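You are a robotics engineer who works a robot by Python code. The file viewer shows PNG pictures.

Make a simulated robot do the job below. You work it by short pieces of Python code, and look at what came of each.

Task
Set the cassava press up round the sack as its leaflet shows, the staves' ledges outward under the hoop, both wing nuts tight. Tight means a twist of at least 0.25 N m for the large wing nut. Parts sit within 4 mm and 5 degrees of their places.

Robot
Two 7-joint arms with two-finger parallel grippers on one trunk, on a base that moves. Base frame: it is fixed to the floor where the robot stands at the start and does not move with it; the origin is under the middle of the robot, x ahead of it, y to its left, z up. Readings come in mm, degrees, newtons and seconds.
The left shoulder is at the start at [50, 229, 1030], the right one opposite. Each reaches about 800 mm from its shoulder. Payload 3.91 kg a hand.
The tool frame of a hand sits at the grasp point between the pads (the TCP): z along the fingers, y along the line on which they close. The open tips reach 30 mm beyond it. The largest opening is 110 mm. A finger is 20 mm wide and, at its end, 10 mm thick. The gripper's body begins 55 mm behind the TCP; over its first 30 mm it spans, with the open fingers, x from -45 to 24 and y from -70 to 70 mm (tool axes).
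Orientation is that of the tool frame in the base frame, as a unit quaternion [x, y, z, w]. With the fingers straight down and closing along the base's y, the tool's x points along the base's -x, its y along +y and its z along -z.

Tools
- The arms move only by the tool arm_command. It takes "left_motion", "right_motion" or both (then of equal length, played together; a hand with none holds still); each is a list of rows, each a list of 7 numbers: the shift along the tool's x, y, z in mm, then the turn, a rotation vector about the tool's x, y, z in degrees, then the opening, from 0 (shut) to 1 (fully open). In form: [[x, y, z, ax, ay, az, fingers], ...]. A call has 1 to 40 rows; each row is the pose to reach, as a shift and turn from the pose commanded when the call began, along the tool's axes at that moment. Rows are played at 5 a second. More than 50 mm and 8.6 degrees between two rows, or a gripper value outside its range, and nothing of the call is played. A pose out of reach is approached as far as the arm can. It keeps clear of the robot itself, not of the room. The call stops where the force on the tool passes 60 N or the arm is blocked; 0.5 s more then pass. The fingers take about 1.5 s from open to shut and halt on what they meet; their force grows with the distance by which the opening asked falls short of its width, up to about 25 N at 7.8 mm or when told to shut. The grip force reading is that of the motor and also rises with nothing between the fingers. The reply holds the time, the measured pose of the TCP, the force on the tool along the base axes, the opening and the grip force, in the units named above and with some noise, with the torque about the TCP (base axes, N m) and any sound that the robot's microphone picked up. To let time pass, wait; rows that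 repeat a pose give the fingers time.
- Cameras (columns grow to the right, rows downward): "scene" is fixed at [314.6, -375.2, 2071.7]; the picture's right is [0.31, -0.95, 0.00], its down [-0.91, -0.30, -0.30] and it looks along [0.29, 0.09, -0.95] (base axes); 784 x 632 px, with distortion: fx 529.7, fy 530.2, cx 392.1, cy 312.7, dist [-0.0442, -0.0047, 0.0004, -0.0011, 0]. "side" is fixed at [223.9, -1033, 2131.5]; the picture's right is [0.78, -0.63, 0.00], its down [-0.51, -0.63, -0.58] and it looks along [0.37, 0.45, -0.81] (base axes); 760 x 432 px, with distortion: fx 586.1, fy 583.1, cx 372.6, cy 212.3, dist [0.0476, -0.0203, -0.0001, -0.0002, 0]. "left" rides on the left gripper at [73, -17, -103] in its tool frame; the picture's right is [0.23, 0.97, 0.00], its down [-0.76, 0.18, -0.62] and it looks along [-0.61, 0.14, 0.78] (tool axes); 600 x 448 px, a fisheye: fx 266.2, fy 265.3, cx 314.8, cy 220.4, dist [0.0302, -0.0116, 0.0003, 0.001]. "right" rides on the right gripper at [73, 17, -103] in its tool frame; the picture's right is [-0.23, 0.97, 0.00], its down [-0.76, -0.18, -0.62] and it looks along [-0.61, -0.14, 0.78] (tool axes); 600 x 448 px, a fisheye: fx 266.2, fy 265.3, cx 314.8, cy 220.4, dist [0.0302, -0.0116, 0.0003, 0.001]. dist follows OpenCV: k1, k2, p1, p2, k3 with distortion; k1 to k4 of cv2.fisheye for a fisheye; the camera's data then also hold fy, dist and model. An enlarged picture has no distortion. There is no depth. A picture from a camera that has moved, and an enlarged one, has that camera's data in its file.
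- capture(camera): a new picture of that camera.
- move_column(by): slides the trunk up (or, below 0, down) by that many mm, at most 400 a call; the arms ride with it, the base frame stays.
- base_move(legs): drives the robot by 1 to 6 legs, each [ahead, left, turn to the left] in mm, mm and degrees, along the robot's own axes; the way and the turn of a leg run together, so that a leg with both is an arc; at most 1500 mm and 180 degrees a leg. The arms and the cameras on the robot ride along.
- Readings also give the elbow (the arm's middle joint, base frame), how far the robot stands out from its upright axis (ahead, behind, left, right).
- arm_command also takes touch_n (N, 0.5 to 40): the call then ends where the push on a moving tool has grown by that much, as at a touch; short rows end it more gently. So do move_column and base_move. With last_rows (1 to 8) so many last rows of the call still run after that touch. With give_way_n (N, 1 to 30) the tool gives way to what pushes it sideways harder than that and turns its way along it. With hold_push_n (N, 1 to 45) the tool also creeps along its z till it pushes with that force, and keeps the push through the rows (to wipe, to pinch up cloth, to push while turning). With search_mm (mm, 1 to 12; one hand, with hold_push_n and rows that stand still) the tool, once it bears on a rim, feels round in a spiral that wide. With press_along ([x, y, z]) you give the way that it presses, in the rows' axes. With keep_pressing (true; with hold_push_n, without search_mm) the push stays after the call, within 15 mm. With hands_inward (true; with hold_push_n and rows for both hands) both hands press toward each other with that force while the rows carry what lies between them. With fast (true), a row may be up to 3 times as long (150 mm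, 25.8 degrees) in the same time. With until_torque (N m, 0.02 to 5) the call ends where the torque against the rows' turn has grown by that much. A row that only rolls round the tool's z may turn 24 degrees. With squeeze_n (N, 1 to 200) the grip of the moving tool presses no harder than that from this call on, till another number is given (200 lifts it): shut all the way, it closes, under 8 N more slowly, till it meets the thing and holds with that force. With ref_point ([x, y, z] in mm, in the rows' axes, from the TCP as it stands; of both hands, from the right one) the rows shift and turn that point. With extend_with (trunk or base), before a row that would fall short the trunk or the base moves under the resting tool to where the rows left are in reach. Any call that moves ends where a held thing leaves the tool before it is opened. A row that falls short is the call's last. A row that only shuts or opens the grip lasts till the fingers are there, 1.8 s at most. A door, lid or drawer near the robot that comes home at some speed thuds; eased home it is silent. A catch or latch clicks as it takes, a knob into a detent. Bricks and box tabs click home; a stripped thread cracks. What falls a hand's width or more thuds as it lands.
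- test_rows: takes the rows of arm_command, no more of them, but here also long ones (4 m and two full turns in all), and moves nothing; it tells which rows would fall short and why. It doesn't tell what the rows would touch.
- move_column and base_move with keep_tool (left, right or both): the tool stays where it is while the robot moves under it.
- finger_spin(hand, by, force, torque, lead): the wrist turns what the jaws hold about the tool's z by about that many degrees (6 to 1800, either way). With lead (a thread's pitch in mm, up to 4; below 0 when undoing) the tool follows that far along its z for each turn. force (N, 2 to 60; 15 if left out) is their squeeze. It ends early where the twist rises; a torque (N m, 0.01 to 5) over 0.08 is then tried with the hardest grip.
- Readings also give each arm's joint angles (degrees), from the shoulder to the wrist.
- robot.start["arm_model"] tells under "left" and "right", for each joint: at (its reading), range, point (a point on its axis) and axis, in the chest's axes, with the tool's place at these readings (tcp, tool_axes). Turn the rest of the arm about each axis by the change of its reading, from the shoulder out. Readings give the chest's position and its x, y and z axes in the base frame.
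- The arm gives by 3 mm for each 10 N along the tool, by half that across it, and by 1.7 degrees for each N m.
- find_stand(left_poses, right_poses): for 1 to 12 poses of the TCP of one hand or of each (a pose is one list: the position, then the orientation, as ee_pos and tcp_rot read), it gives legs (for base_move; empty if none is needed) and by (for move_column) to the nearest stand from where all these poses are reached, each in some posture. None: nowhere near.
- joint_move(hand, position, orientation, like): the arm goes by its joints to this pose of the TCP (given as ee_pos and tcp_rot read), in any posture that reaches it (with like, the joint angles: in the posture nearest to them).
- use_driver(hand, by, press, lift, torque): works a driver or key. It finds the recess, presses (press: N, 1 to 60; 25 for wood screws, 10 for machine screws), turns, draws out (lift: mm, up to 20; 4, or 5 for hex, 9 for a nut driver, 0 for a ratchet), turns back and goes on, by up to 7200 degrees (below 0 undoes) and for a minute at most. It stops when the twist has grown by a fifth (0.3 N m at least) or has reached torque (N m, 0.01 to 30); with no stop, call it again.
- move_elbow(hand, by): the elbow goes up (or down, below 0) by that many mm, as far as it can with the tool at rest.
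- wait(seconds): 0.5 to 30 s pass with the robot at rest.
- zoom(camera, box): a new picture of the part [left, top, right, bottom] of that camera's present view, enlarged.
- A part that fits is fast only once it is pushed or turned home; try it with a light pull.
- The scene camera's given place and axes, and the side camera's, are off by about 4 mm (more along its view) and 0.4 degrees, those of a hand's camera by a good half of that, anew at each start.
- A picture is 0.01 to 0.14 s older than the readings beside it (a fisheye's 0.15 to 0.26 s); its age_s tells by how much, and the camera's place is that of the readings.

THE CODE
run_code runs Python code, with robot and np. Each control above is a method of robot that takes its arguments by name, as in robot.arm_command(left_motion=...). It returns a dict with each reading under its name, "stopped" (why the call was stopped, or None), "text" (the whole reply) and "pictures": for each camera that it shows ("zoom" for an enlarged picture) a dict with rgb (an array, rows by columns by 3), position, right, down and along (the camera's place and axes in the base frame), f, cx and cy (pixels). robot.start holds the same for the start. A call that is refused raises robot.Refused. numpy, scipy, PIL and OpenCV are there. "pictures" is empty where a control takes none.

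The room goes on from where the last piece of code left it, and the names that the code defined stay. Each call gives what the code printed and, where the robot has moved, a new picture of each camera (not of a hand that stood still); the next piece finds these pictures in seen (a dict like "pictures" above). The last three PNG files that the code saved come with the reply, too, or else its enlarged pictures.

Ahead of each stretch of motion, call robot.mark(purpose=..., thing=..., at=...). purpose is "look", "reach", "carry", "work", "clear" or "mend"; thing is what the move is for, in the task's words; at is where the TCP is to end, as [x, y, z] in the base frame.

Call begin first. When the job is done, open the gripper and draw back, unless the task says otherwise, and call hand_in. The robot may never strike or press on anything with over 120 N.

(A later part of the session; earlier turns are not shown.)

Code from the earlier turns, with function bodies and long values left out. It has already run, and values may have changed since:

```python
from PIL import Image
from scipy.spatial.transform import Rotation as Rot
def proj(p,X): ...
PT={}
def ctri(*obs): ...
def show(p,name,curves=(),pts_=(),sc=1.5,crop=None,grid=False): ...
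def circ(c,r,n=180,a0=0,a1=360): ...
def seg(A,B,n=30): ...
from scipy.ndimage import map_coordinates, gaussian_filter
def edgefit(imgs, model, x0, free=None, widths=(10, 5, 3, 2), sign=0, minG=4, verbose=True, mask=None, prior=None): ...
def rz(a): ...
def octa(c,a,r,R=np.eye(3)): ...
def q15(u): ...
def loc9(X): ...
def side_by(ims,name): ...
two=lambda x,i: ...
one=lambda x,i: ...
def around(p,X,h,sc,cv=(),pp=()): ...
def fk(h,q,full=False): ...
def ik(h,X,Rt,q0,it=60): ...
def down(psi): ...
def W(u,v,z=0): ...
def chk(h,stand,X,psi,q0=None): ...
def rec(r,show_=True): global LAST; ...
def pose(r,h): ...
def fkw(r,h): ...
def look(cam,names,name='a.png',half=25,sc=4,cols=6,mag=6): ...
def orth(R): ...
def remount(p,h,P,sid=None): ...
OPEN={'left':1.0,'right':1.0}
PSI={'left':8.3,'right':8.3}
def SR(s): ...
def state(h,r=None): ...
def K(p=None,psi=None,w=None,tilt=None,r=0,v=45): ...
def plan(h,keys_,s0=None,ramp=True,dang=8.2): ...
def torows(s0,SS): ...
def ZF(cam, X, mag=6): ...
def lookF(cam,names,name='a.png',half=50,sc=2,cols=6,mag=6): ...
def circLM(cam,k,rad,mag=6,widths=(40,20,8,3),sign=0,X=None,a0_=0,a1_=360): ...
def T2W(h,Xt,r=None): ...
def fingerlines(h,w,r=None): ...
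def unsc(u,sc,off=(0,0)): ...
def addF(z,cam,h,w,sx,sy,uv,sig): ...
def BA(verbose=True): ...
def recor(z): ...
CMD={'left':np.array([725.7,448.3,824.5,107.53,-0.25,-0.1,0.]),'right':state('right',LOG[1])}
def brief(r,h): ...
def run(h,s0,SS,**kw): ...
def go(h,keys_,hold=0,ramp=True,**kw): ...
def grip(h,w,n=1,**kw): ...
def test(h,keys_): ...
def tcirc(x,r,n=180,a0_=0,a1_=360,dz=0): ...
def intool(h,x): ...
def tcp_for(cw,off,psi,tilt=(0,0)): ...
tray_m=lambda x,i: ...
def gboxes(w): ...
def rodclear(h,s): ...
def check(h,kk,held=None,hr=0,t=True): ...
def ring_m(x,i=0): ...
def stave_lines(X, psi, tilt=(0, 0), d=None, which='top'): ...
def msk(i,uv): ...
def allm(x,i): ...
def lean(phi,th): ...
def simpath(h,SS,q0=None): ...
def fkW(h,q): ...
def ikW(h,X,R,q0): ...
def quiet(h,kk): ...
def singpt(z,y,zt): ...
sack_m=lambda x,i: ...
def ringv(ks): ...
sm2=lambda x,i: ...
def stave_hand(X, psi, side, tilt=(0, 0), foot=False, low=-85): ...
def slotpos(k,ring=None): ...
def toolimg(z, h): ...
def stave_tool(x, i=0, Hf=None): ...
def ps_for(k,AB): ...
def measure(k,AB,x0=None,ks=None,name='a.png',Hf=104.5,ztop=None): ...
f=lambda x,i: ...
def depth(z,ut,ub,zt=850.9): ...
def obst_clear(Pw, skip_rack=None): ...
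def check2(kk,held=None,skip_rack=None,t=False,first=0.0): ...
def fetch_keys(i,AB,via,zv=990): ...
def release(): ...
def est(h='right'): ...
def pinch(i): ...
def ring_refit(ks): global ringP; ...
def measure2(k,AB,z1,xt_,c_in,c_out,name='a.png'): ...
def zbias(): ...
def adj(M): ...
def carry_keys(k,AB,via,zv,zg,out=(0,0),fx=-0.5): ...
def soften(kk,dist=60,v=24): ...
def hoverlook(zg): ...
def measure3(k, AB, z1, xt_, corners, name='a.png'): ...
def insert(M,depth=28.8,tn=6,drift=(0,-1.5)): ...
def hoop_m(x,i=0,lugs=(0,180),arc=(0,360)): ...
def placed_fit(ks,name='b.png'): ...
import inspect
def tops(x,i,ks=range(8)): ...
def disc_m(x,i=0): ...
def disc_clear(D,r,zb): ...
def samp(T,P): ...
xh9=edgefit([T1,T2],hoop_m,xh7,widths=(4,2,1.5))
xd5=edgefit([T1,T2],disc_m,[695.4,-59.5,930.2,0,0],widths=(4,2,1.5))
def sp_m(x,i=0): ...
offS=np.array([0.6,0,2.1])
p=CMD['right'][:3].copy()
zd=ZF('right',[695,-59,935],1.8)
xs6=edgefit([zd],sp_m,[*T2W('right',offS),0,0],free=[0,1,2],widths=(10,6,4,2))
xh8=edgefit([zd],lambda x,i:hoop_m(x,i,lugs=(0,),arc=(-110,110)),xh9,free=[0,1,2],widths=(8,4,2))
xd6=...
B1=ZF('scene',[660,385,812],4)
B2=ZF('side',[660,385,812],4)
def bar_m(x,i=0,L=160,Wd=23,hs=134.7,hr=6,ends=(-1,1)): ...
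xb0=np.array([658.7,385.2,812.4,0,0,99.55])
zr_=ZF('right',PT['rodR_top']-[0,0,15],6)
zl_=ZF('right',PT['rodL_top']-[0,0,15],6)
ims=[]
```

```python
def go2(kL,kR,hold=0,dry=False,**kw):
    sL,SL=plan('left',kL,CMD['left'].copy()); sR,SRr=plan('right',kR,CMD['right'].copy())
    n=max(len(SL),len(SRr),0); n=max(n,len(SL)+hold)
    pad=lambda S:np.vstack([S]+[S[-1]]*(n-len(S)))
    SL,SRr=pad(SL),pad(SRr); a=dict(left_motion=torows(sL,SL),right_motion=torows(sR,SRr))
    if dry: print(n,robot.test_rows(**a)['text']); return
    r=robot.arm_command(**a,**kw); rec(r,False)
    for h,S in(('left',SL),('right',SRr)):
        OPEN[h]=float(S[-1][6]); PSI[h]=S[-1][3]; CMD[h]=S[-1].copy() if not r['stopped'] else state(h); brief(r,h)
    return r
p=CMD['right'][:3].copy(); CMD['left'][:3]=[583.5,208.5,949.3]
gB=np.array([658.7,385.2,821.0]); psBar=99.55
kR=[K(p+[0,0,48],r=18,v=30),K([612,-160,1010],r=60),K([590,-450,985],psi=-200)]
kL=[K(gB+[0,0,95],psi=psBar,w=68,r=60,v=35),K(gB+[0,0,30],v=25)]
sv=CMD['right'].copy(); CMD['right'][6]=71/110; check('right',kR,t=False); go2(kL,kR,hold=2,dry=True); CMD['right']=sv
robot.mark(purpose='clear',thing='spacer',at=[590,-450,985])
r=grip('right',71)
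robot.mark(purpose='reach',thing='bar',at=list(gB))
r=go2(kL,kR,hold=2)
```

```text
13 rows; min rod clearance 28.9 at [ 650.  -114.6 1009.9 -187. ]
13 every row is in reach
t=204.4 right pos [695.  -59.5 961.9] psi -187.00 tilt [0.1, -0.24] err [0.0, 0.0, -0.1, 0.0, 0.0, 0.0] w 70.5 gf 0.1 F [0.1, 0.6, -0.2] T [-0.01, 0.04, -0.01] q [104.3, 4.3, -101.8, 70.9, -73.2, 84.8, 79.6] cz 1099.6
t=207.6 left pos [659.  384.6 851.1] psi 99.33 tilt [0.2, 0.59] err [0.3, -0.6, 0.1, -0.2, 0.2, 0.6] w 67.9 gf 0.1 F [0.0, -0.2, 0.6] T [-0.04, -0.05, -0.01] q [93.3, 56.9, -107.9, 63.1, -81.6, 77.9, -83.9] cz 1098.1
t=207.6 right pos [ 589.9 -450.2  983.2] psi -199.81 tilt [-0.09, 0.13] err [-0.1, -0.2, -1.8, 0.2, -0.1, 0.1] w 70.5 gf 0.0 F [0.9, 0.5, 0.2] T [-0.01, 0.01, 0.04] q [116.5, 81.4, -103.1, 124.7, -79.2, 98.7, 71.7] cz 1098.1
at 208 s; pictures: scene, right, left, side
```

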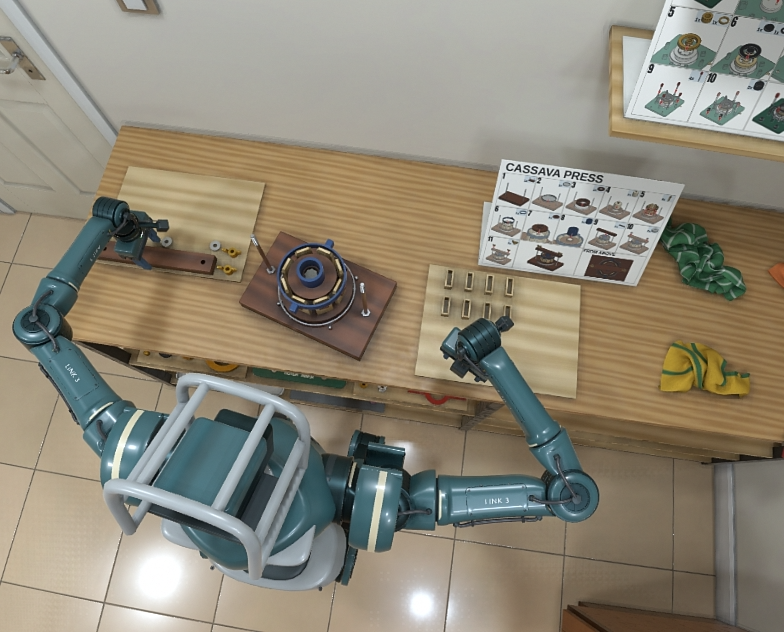

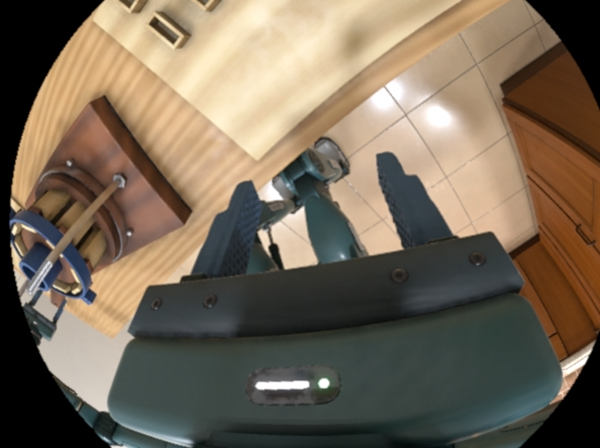

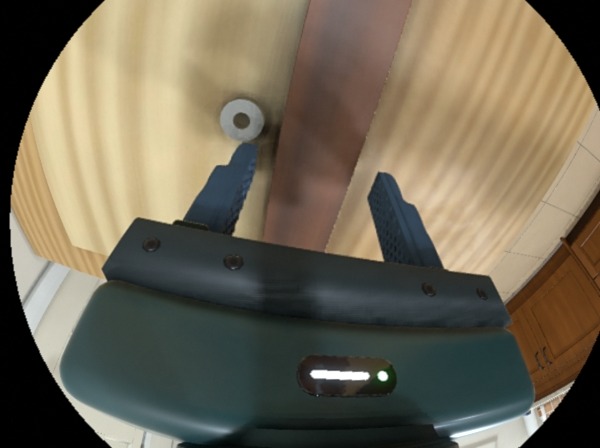

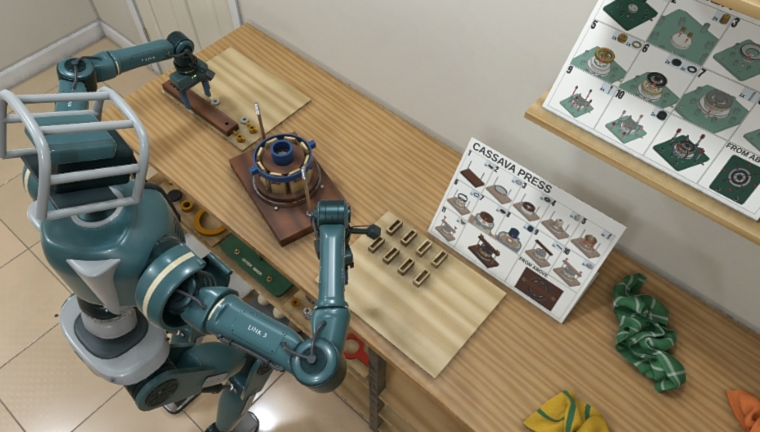

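```python
T1=ZF('scene',[695,-59,930]);T2=ZF('side',[695,-59,930])
xs7=edgefit([T1,T2],sp_m,[696,-59.4,960,0,0],widths=(4,2,1.5))
xd7=edgefit([T1,T2],lambda x,i:[tcirc(x,56.8,150,dz=-11.8)],xd5,widths=(4,2,1.5))
side_by([around(T,[695,-59,920],215,2,sp_m(xs7)) for T in (T1,T2)],'a.png')
B1=ZF('scene',[660,385,812],4.5);B2=ZF('side',[660,385,812],4.5)
zb_=ZF('left',T2W('left',[10,0,39]),1.8)
def bar_m2(x,i=0): return bar_m(x[:6],i,L=x[6],Wd=x[7],hs=x[8])
xb1=edgefit([B1,B2],bar_m2,[*xb0,160,23,134.7],free=[0,1,2,5,6,7,8],widths=(5,3,2,1.5))
def bar_e(x,i=0,a=-70,b=50):
    R=Rot.from_rotvec(np.radians([x[3],x[4],0])).as_matrix()@rz(x[5]); return [seg((a,s*x[7],0),(b,s*x[7],0),60)@R.T+x[:3] for s in(-1,1)]
xb2=edgefit([zb_],bar_e,xb1,free=[0,5,7],widths=(10,5,3,2))
side_by([show(B,None,bar_m2(xb1)+fingerlines('left',68),sc=1.2) for B in(B1,B2)],'b.png')
show(zb_,'c.png',bar_e(xb2)+fingerlines('left',68),sc=1.3)
```

```text
fit [695.94, -59.65, 959.51, 0.04, -0.04] n 480 inl 1.0 med 0.02
fit [696.31, -59.5, 930.53, 0.03, -0.09] n 264 inl 0.96 med 0.23
fit [658.74, 385.43, 812.18, 0.0, 0.0, 99.56, 159.61, 23.89, 134.68] n 305 inl 0.99 med 0.03
fit [658.92, 385.43, 812.18, 0.0, 0.0, 99.5, 159.61, 23.83, 134.68] n 113 inl 0.96 med 0.24
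at 208 s; pictures: a.png, b.png, c.png
```

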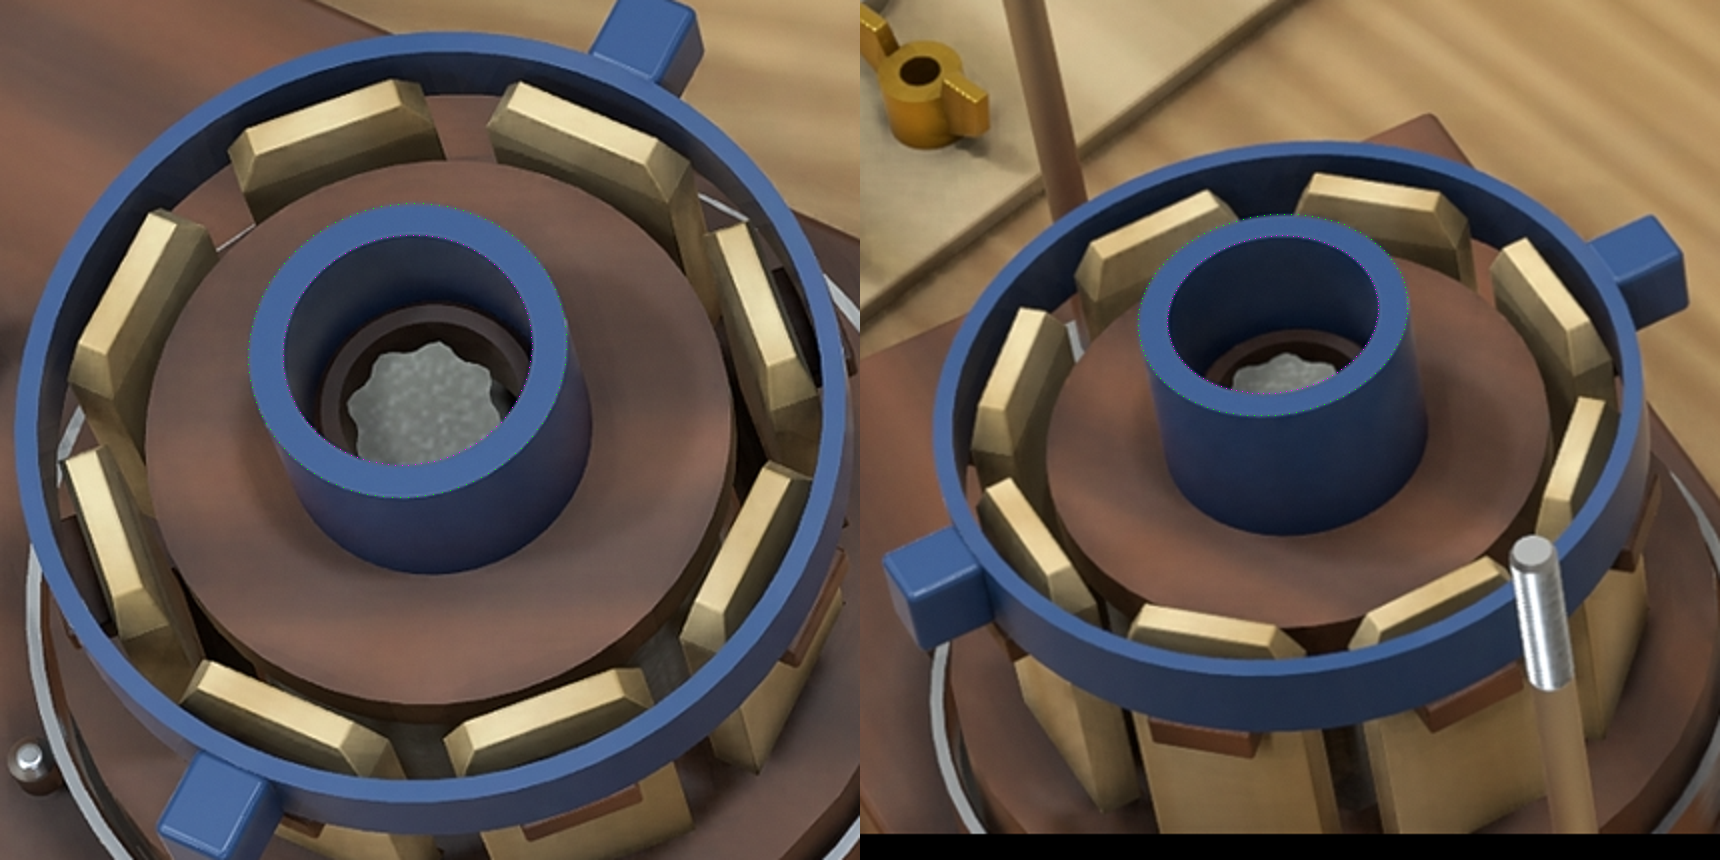

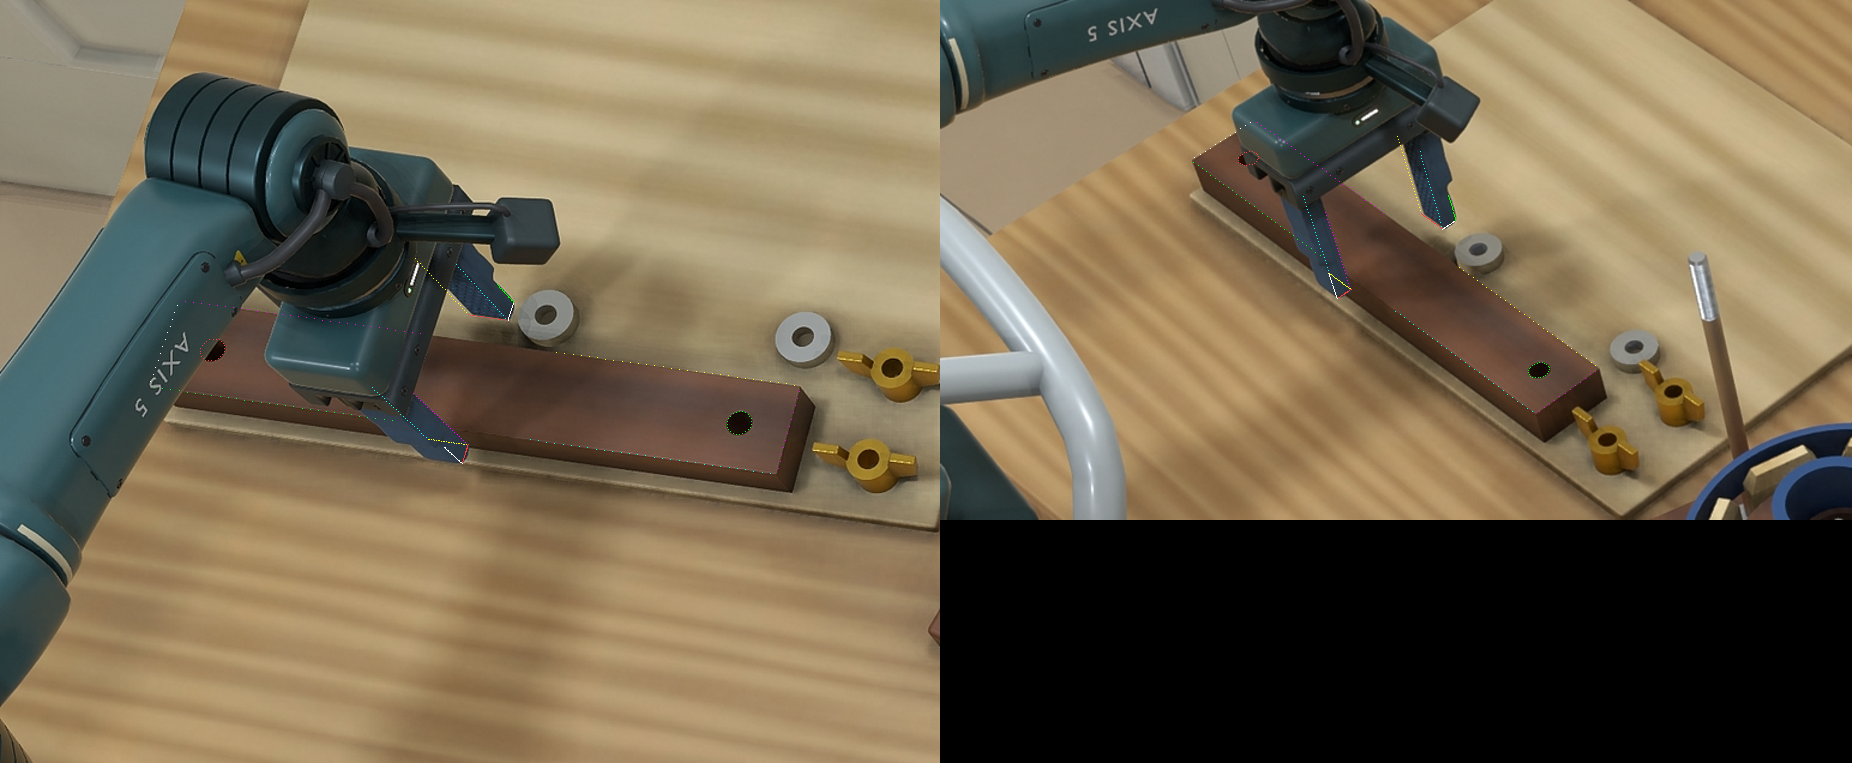

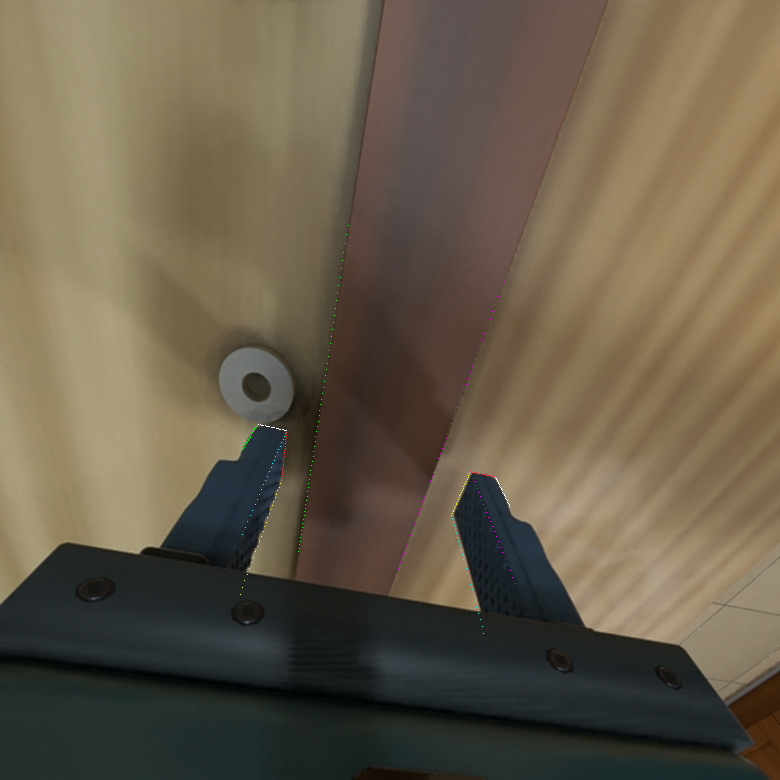

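```python
p=CMD['left'][:3].copy(); print(est('left'))
r=go('left',[K(p+[-0.2,0.6,-22.8],psi=99.7,w=58,v=12)])
r=grip('left',0)
B1=ZF('scene',[660,385,812],4.5);B2=ZF('side',[660,385,812],4.5)
zb_=ZF('left',T2W('left',[10,0,25]),1.8)
xb1=edgefit([B1,B2],bar_m2,xb1,free=[0,1,2,5],widths=(5,3,2,1.5))
xb2=edgefit([zb_],bar_e,xb1,free=[0,5,7],widths=(10,5,3,2))
print(intool('left',xb1),intool('left',xb2),est('left'))
side_by([show(B,None,bar_m2(xb1)+fingerlines('left',48),sc=1.2) for B in(B1,B2)],'b.png')
```

```text
[659.2 385.  850.6]
t=208.3 left pos [658.5 383.7 829. ] psi 99.33 tilt [0.2, 0.59] err [0.0, -2.1, 0.8, -0.4, 0.2, 0.6] w 57.6 gf 0.1 F [0.3, 0.3, 0.2] T [-0.01, -0.04, 0.01] q [90.4, 56.2, -107.9, 62.0, -81.5, 75.2, -84.2] cz 1098.1
t=209.4 left pos [658.4 383.6 829.1] psi 99.33 tilt [0.21, 0.42] err [-0.1, -2.2, 0.9, -0.4, 0.2, 0.4] w 47.8 gf 24.4 F [-0.2, 0.1, -0.2] T [0.0, -0.03, 0.01] q [90.4, 56.2, -107.9, 62.1, -81.6, 75.1, -84.2] cz 1098.1
fit [658.41, 385.42, 812.1, 0.0, 0.0, 99.55, 159.61, 23.89, 134.68] n 301 inl 0.98 med 0.05
fit [657.99, 385.42, 812.1, 0.0, 0.0, 99.39, 159.61, 24.2, 134.68] n 114 inl 0.95 med 0.26
(array([-1.7, -0.4, 17. ]), array([-0.3,  0.4])) (array([-1.8, -0. , 17. ]), array([-0.3,  0.4])) [658.9 384.1 828.1]
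at 209 s; pictures: scene, left, side, b.png
```

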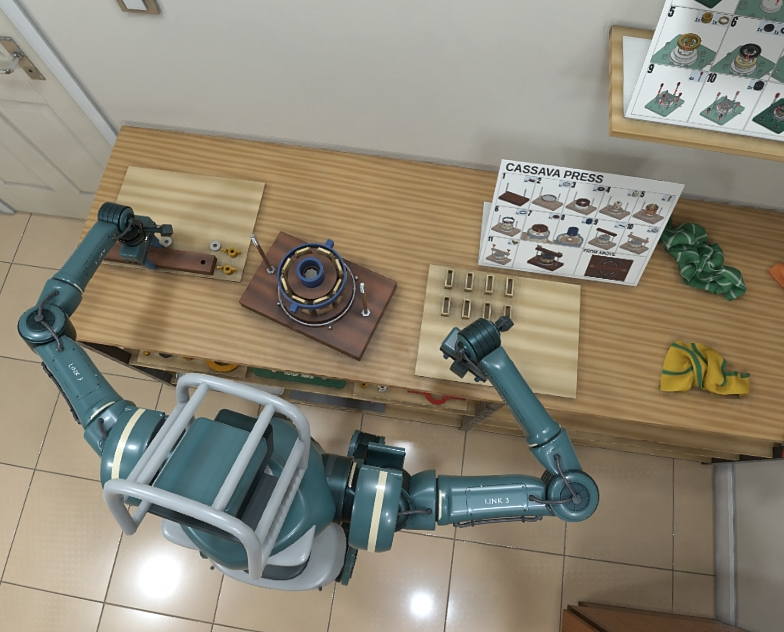

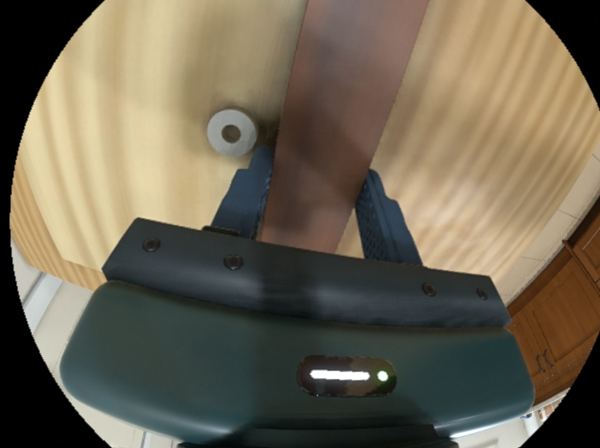

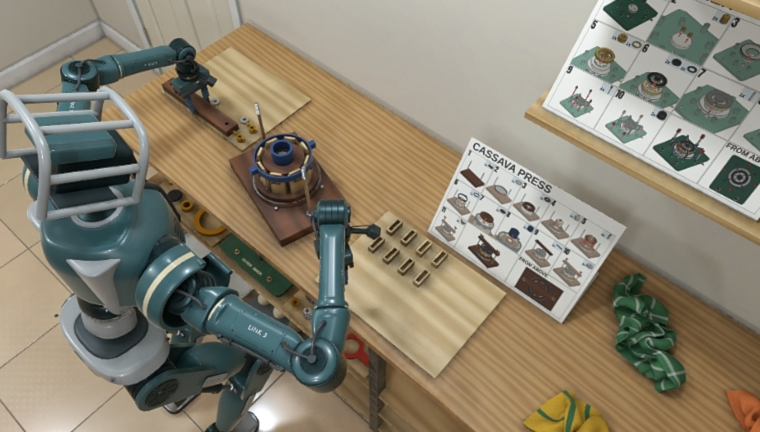

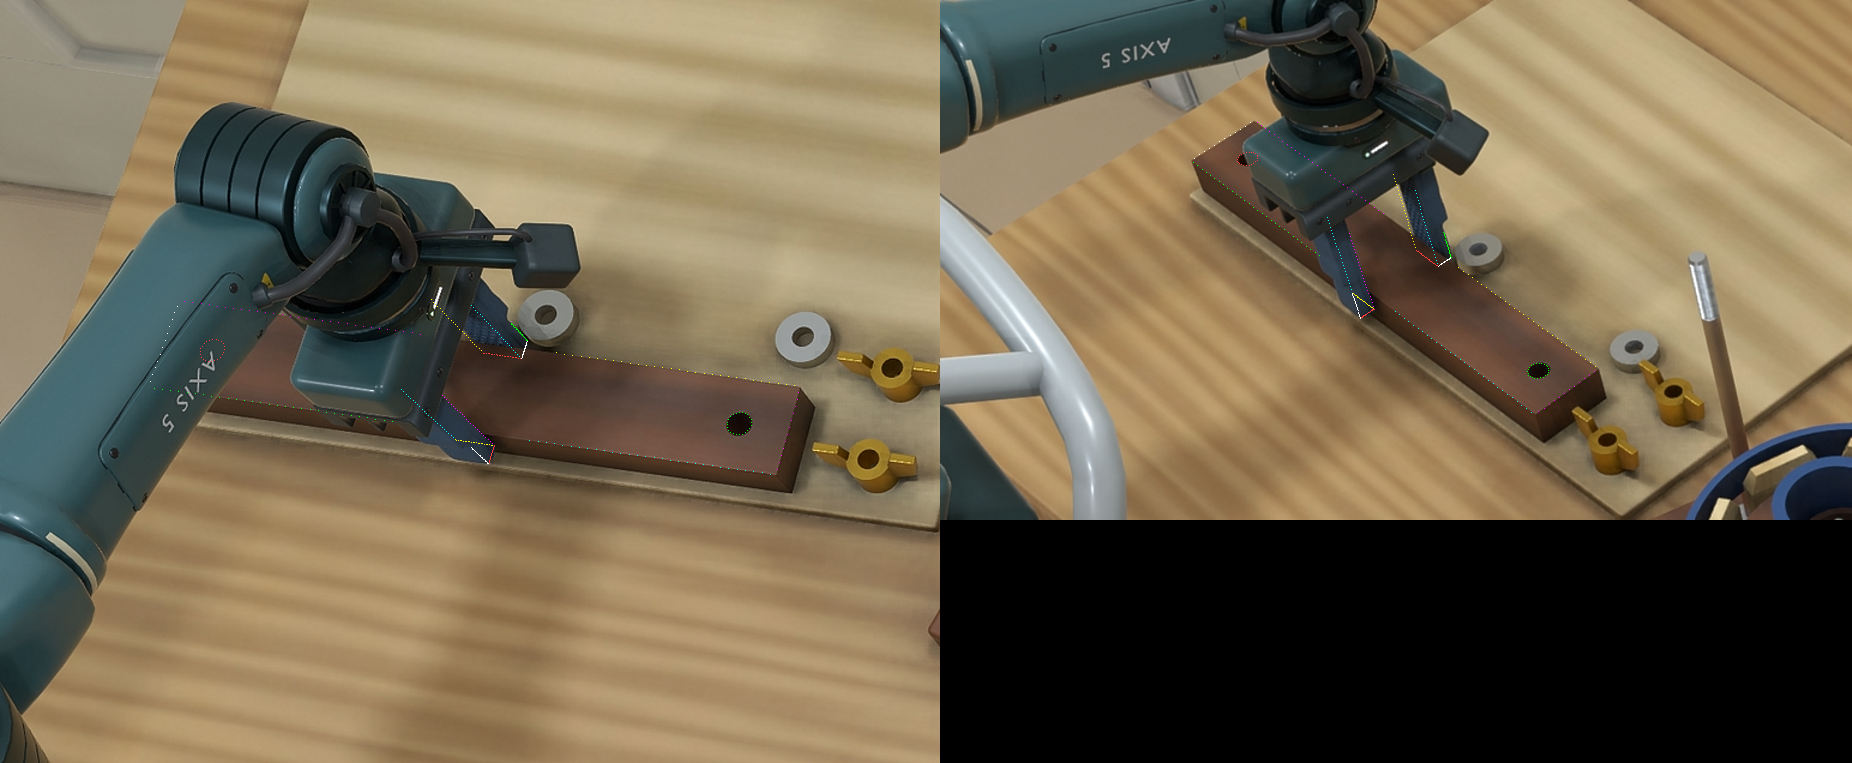

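```python
def rod_m(imgs):
    def m(x,i):
        d=imgs[i]['position']-x[:3]; n=np.array([-d[1],d[0],0])/np.hypot(d[0],d[1])
        return [circ(x[:3],x[3],24)]+[seg(x[:3]+s*5*n+[0,0,-6],x[:3]+s*5*n+[0,0,-70],30) for s in(-1,1)]
    return m
ims=[];ROD={}
for k in('rodL_top','rodR_top'):
    II=[ZF('scene',PT[k]),ZF('side',PT[k])]; m=rod_m(II)
    ROD[k]=edgefit(II,m,[*PT[k],3.8],widths=(3,2,1.5)); print(PT[k])
    ims+=[around(T,PT[k]-[0,0,15],55,4,m(ROD[k],i)) for i,T in enumerate(II)]
side_by(ims,'a.png')
d=ROD['rodL_top']-ROD['rodR_top']; print(np.hypot(d[0],d[1]),np.degrees(np.arctan2(d[1],d[0])))
cR=(ROD['rodL_top']+ROD['rodR_top'])[:3]/2; psPB=np.degrees(np.arctan2(d[1],d[0]))
offB=np.array([-1.0,0,16.5]); p=CMD['left'][:3].copy()
hov=tcp_for([cR[0],cR[1],1049.5],offB,psPB); print(hov)
kk=[K(p+[0,0,70],r=30,v=30),K([668,345,1090],psi=97,r=70,v=40),K(hov+[0,0,24],psi=psPB+0.1,r=18,v=40),K(hov,v=15)]
SS=check('left',kk)
def barclear(SS):
    D=np.vstack([SS[:-1]*(1-f)+SS[1:]*f for f in(0.25,0.5,0.75,1.0)]); out=[]
    for s in D:
        for k in ROD:
            L=(np.array([[*ROD[k][:2],z] for z in np.linspace(815,1015.5,41)])-s[:3])@SR(s)
            d=np.maximum(np.stack([abs(L[:,0])-160,abs(L[:,1])-24,abs(L[:,2]-29)-13],1),0); out.append((np.linalg.norm(d,axis=1).min(),*s[:3]))
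    out=np.array(out); far=np.linalg.norm(out[:,1:3]-hov[:2],axis=1)>10; return out[far][out[far,0].argmin()]
print(barclear(SS)); print(np.round(SS[:,:4]))
```

```text
fit [712.85, 73.54, 1015.27, 3.93] n 165 inl 0.94 med 0.48
[ 712.9   73.6 1015.4]
fit [678.55, -193.77, 1015.14, 3.99] n 157 inl 0.92 med 0.25
[ 678.5 -193.9 1015.5]
269.5000519759966 82.68906303506817
[ 695.6  -61.1 1066. ]
20 rows; min rod clearance 40.2 at [ 687.2   62.4 1090.    87.1]
20 rows
every row is in reach
[  28.6  694.4  -43.6 1086.1]
[[ 658.  386.  844.  100.]
 [ 659.  386.  873.  100.]
 [ 659.  383.  906.  100.]
 [ 661.  376.  943.   99.]
 [ 663.  368.  981.   99.]
 [ 664.  360. 1019.   98.]
 [ 667.  347. 1055.   97.]
 [ 669.  319. 1081.   96.]
 [ 672.  281. 1090.   95.]
 [ 675.  243. 1090.   93.]
 [ 678.  204. 1090.   92.]
 [ 680.  165. 1090.   91.]
 [ 683.  127. 1090.   89.]
 [ 685.   88. 1090.   88.]
 [ 688.   49. 1090.   87.]
 [ 691.   11. 1090.   85.]
 [ 693.  -28. 1090.   84.]
 [ 695.  -59. 1082.   83.]
 [ 696.  -61. 1070.   83.]
 [ 696.  -61. 1066.   83.]]
at 209 s; pictures: scene, side, a.png
```

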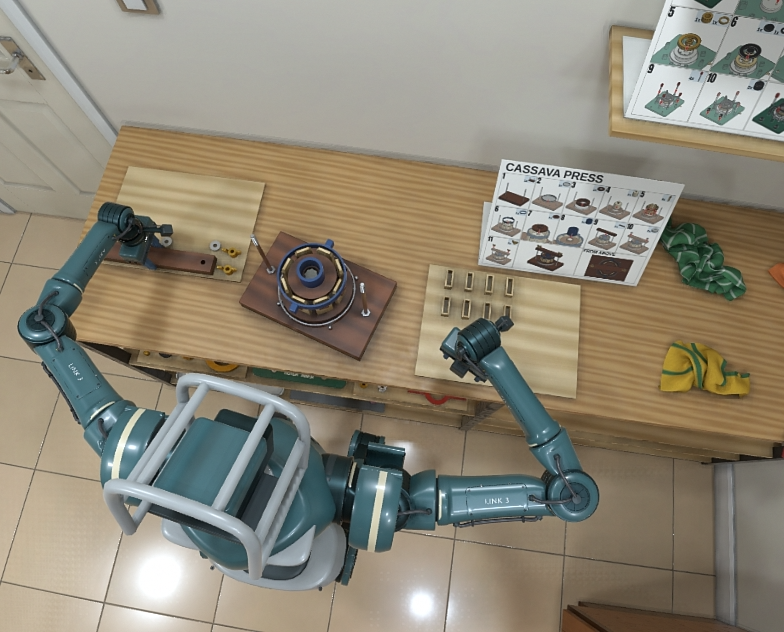

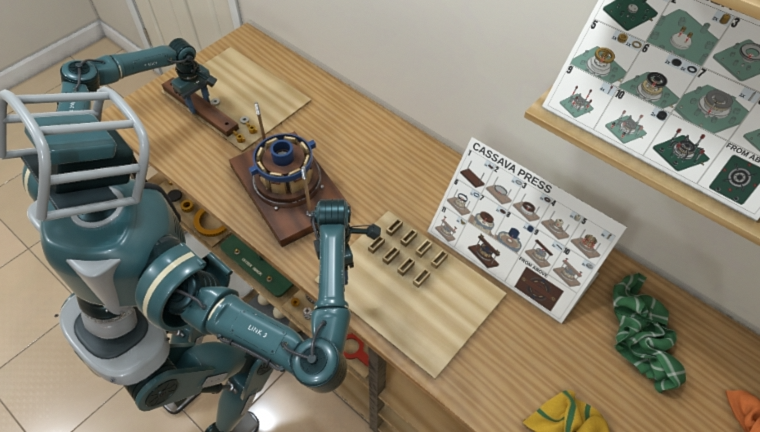

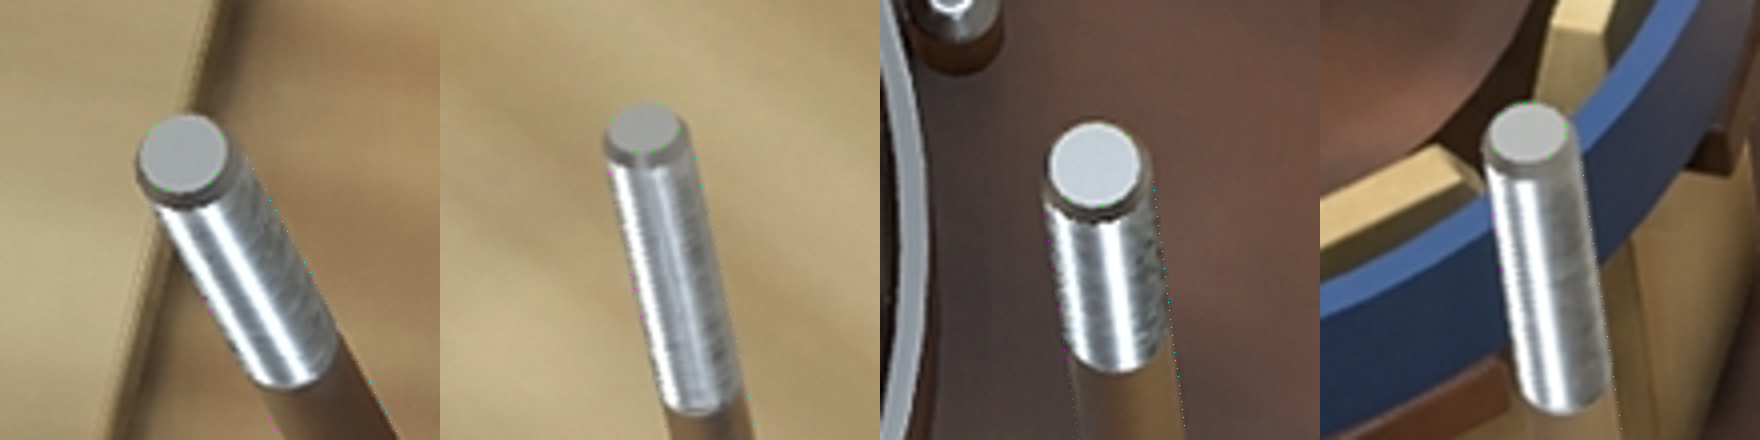

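```python
robot.mark(purpose='carry',thing='bar',at=[695.6,-61.1,1001.5])
r=go('left',kk,hold=2)
bc=T2W('left',offB); print(bc)
B1=ZF('scene',bc,3.5);B2=ZF('side',bc,4)
xb3=edgefit([B1,B2],bar_m2,[*bc,0,0,state('left')[3],*xb1[6:]],free=[0,1,2,3,5],widths=(6,4,2,1.5))
side_by([show(B,None,bar_m2(xb3)+[circ(ROD[k][:3],4,24) for k in ROD],sc=1.2) for B in(B1,B2)],'b.png')
```

```text
t=213.9 left pos [ 694.7  -62.4 1064.4] psi 82.87 tilt [0.1, 0.24] err [-0.9, -1.3, -1.6, 0.1, 0.1, 0.2] w 47.8 gf 25.2 F [-0.2, 0.2, -3.0] T [-0.03, -0.02, -0.02] q [112.3, 12.1, -95.3, 72.0, -69.0, 96.4, -45.4] cz 1100.5
[ 694.8  -61.4 1047.9]
fit [695.64, -59.61, 1048.15, -0.14, 0.0, 82.86, 159.61, 23.89, 134.68] n 262 inl 0.95 med 0.23
at 214 s; pictures: scene, left, side, b.png
```

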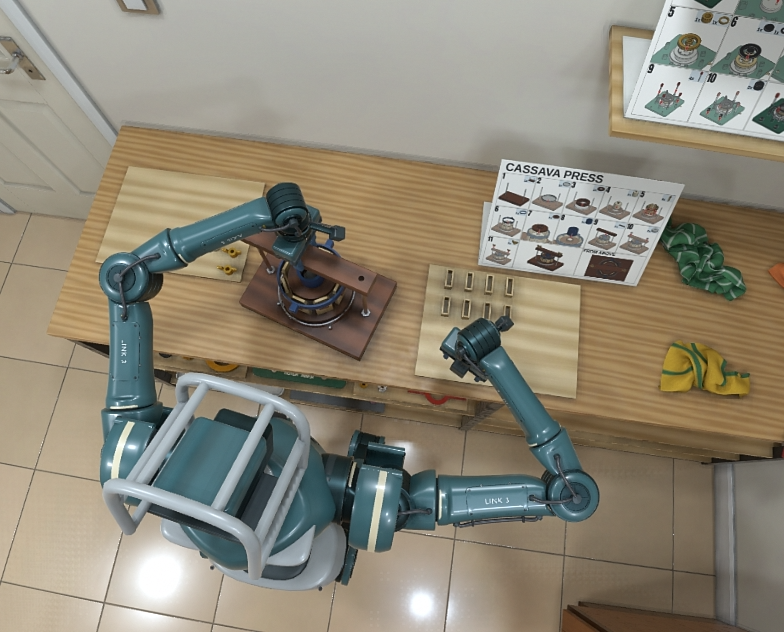

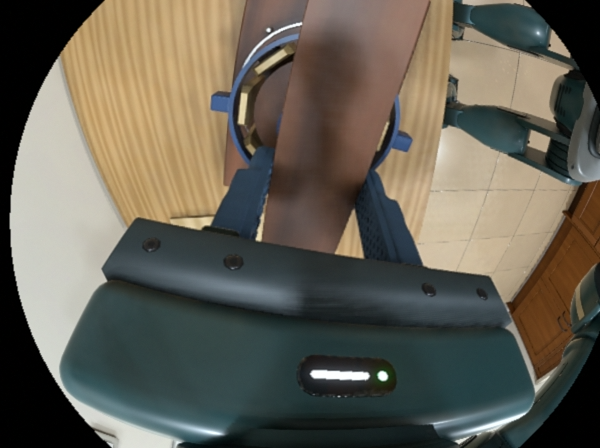

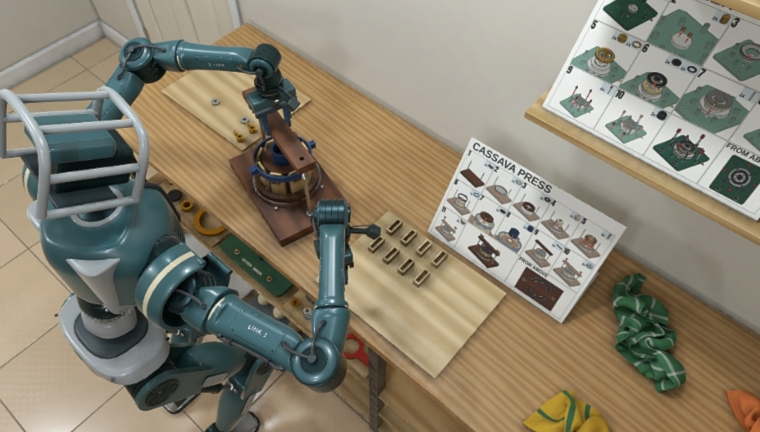

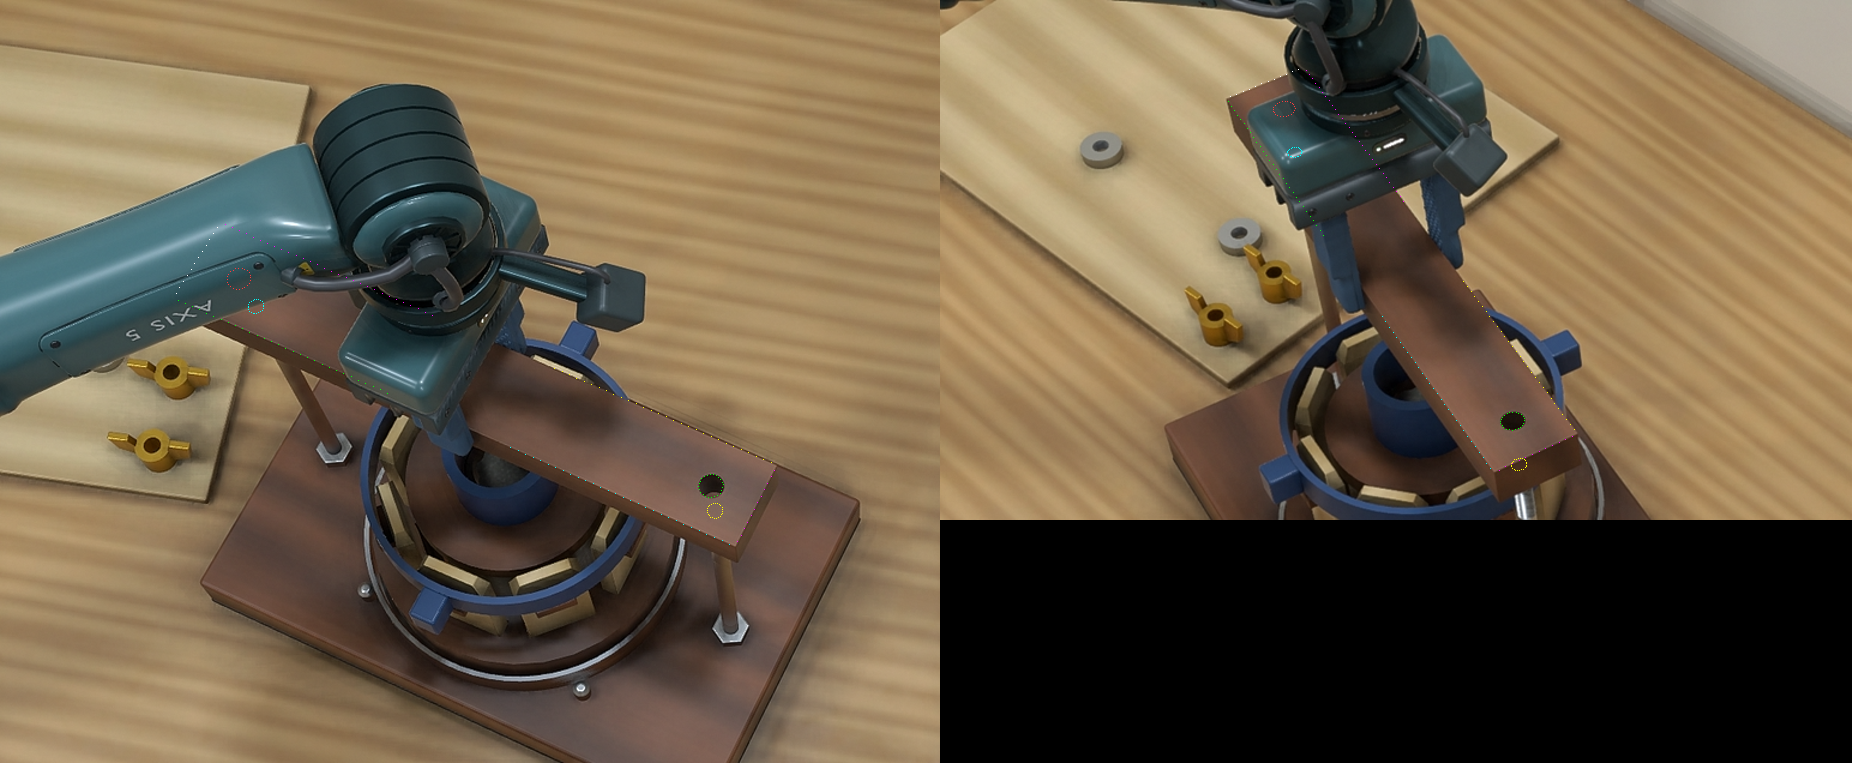

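```python
p=CMD['left'][:3].copy(); ps=CMD['left'][3]
r=go('left',[K(p+[0.05,-0.4,-4],psi=ps-0.15,v=4),K(p+[0.05,-0.4,-13],v=4),K(p+[0.05,-0.4,-57],v=10),K(p+[0.05,-0.4,-68],v=4)],ramp=False,touch_n=6)
bc=T2W('left',offB); print(bc)
B1=ZF('scene',bc,3.5);B2=ZF('side',bc,4)
xb4=edgefit([B1,B2],bar_m2,[*bc,0,0,state('left')[3],*xb1[6:]],free=[0,1,2,3,5],widths=(6,4,2,1.5))
side_by([show(B,None,bar_m2(xb4)+[circ(ROD[k][:3],4,24) for k in ROD],sc=1.2) for B in(B1,B2)],'b.png')
```

```text
t=217.2 left pos [695.9 -63.2 999.9] psi 82.87 tilt [0.18, 0.31] err [0.3, -1.7, 1.9, 0.2, 0.2, 0.3] w 47.8 gf 25.0 F [-0.4, 0.0, 2.3] T [0.03, 0.12, -0.01] q [107.2, 13.4, -99.1, 77.2, -72.5, 89.3, -43.2] cz 1100.9
[695.9 -62.2 983.4]
fit [695.72, -60.06, 983.21, -0.09, 0.0, 82.85, 159.61, 23.89, 134.68] n 274 inl 0.94 med 0.25
at 217 s; pictures: scene, left, side, b.png
```

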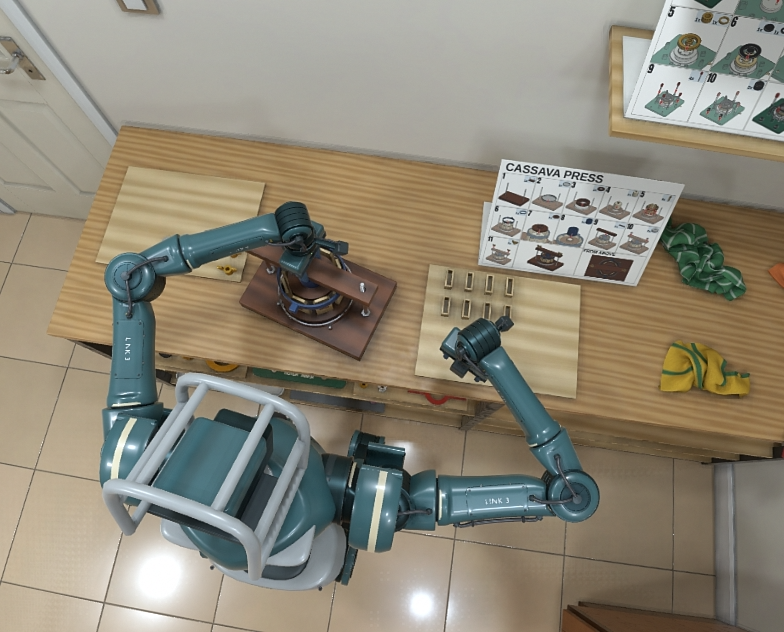

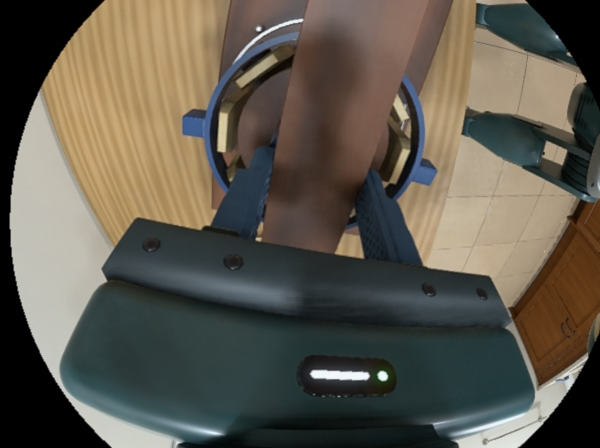

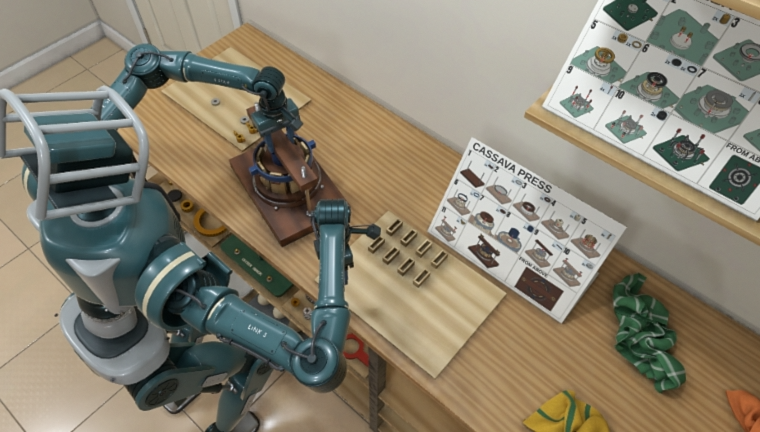

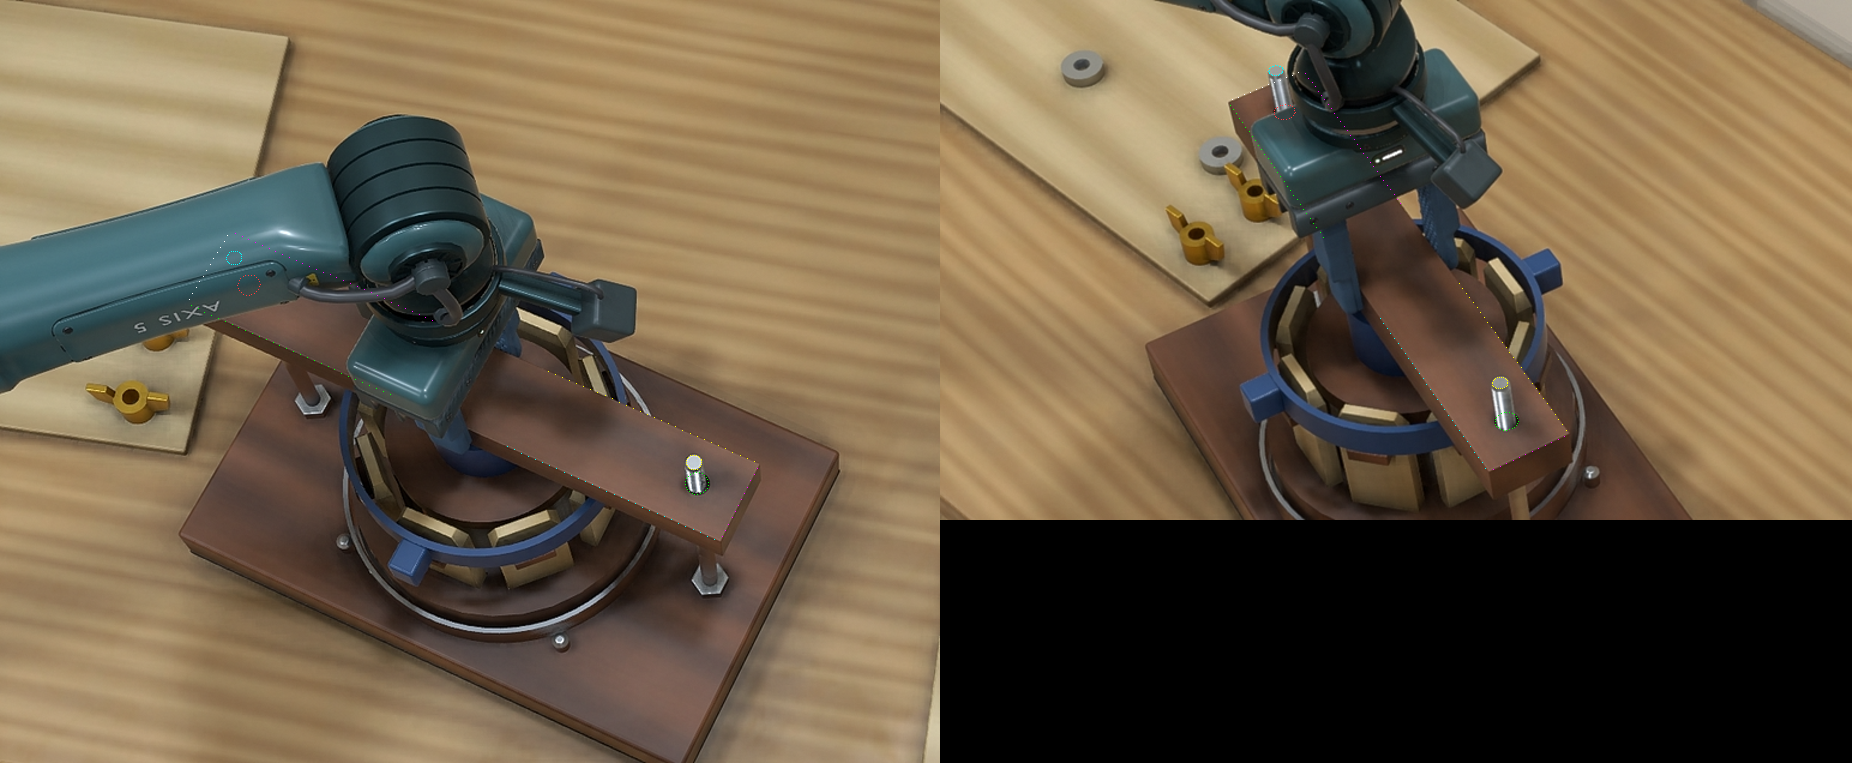

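```python
print({k:np.round(v,1).tolist() for k,v in PT.items() if 'wash' in k or 'nut' in k})
p=CMD['left'][:3].copy()
gW=np.array([739.6,249.8,819.0]); psW=97
kk=[K(p+[2,14,62],r=35,v=30),K([722,150,1066],psi=89,w=56,r=60),K(gW+[0,0,130],psi=psW,w=48,r=70),K(gW+[0,0,24],v=30)]
sv=CMD['left'].copy(); CMD['left'][6]=59/110; SS=check('left',kk); ok='every row' in quiet('left',kk)[1]; print(np.round(SS[:,:4])); CMD['left']=sv
assert ok
```

```text
{'nut1': [734.3, 195.5, 805.7], 'nut2': [685.1, 187.1, 805.7], 'wash1': [710.6, 378.8, 795.4], 'wash2': [739.6, 249.8, 795.4]}
15 rows; min rod clearance 13.0 at [ 711.3   63.5 1063.4   86.2]
15 rows
every row is in reach
[[ 696.  -58. 1013.   83.]
 [ 697.  -50. 1041.   83.]
 [ 701.  -21. 1060.   84.]
 [ 706.   21. 1062.   85.]
 [ 711.   64. 1063.   86.]
 [ 717.  106. 1064.   88.]
 [ 722.  146. 1054.   89.]
 [ 727.  180. 1029.   91.]
 [ 732.  208.  998.   94.]
 [ 736.  230.  965.   95.]
 [ 738.  243.  932.   96.]
 [ 739.  249.  900.   97.]
 [ 740.  250.  871.   97.]
 [ 740.  250.  851.   97.]
 [ 740.  250.  843.   97.]]
at 217 s; pictures: scene, side
```

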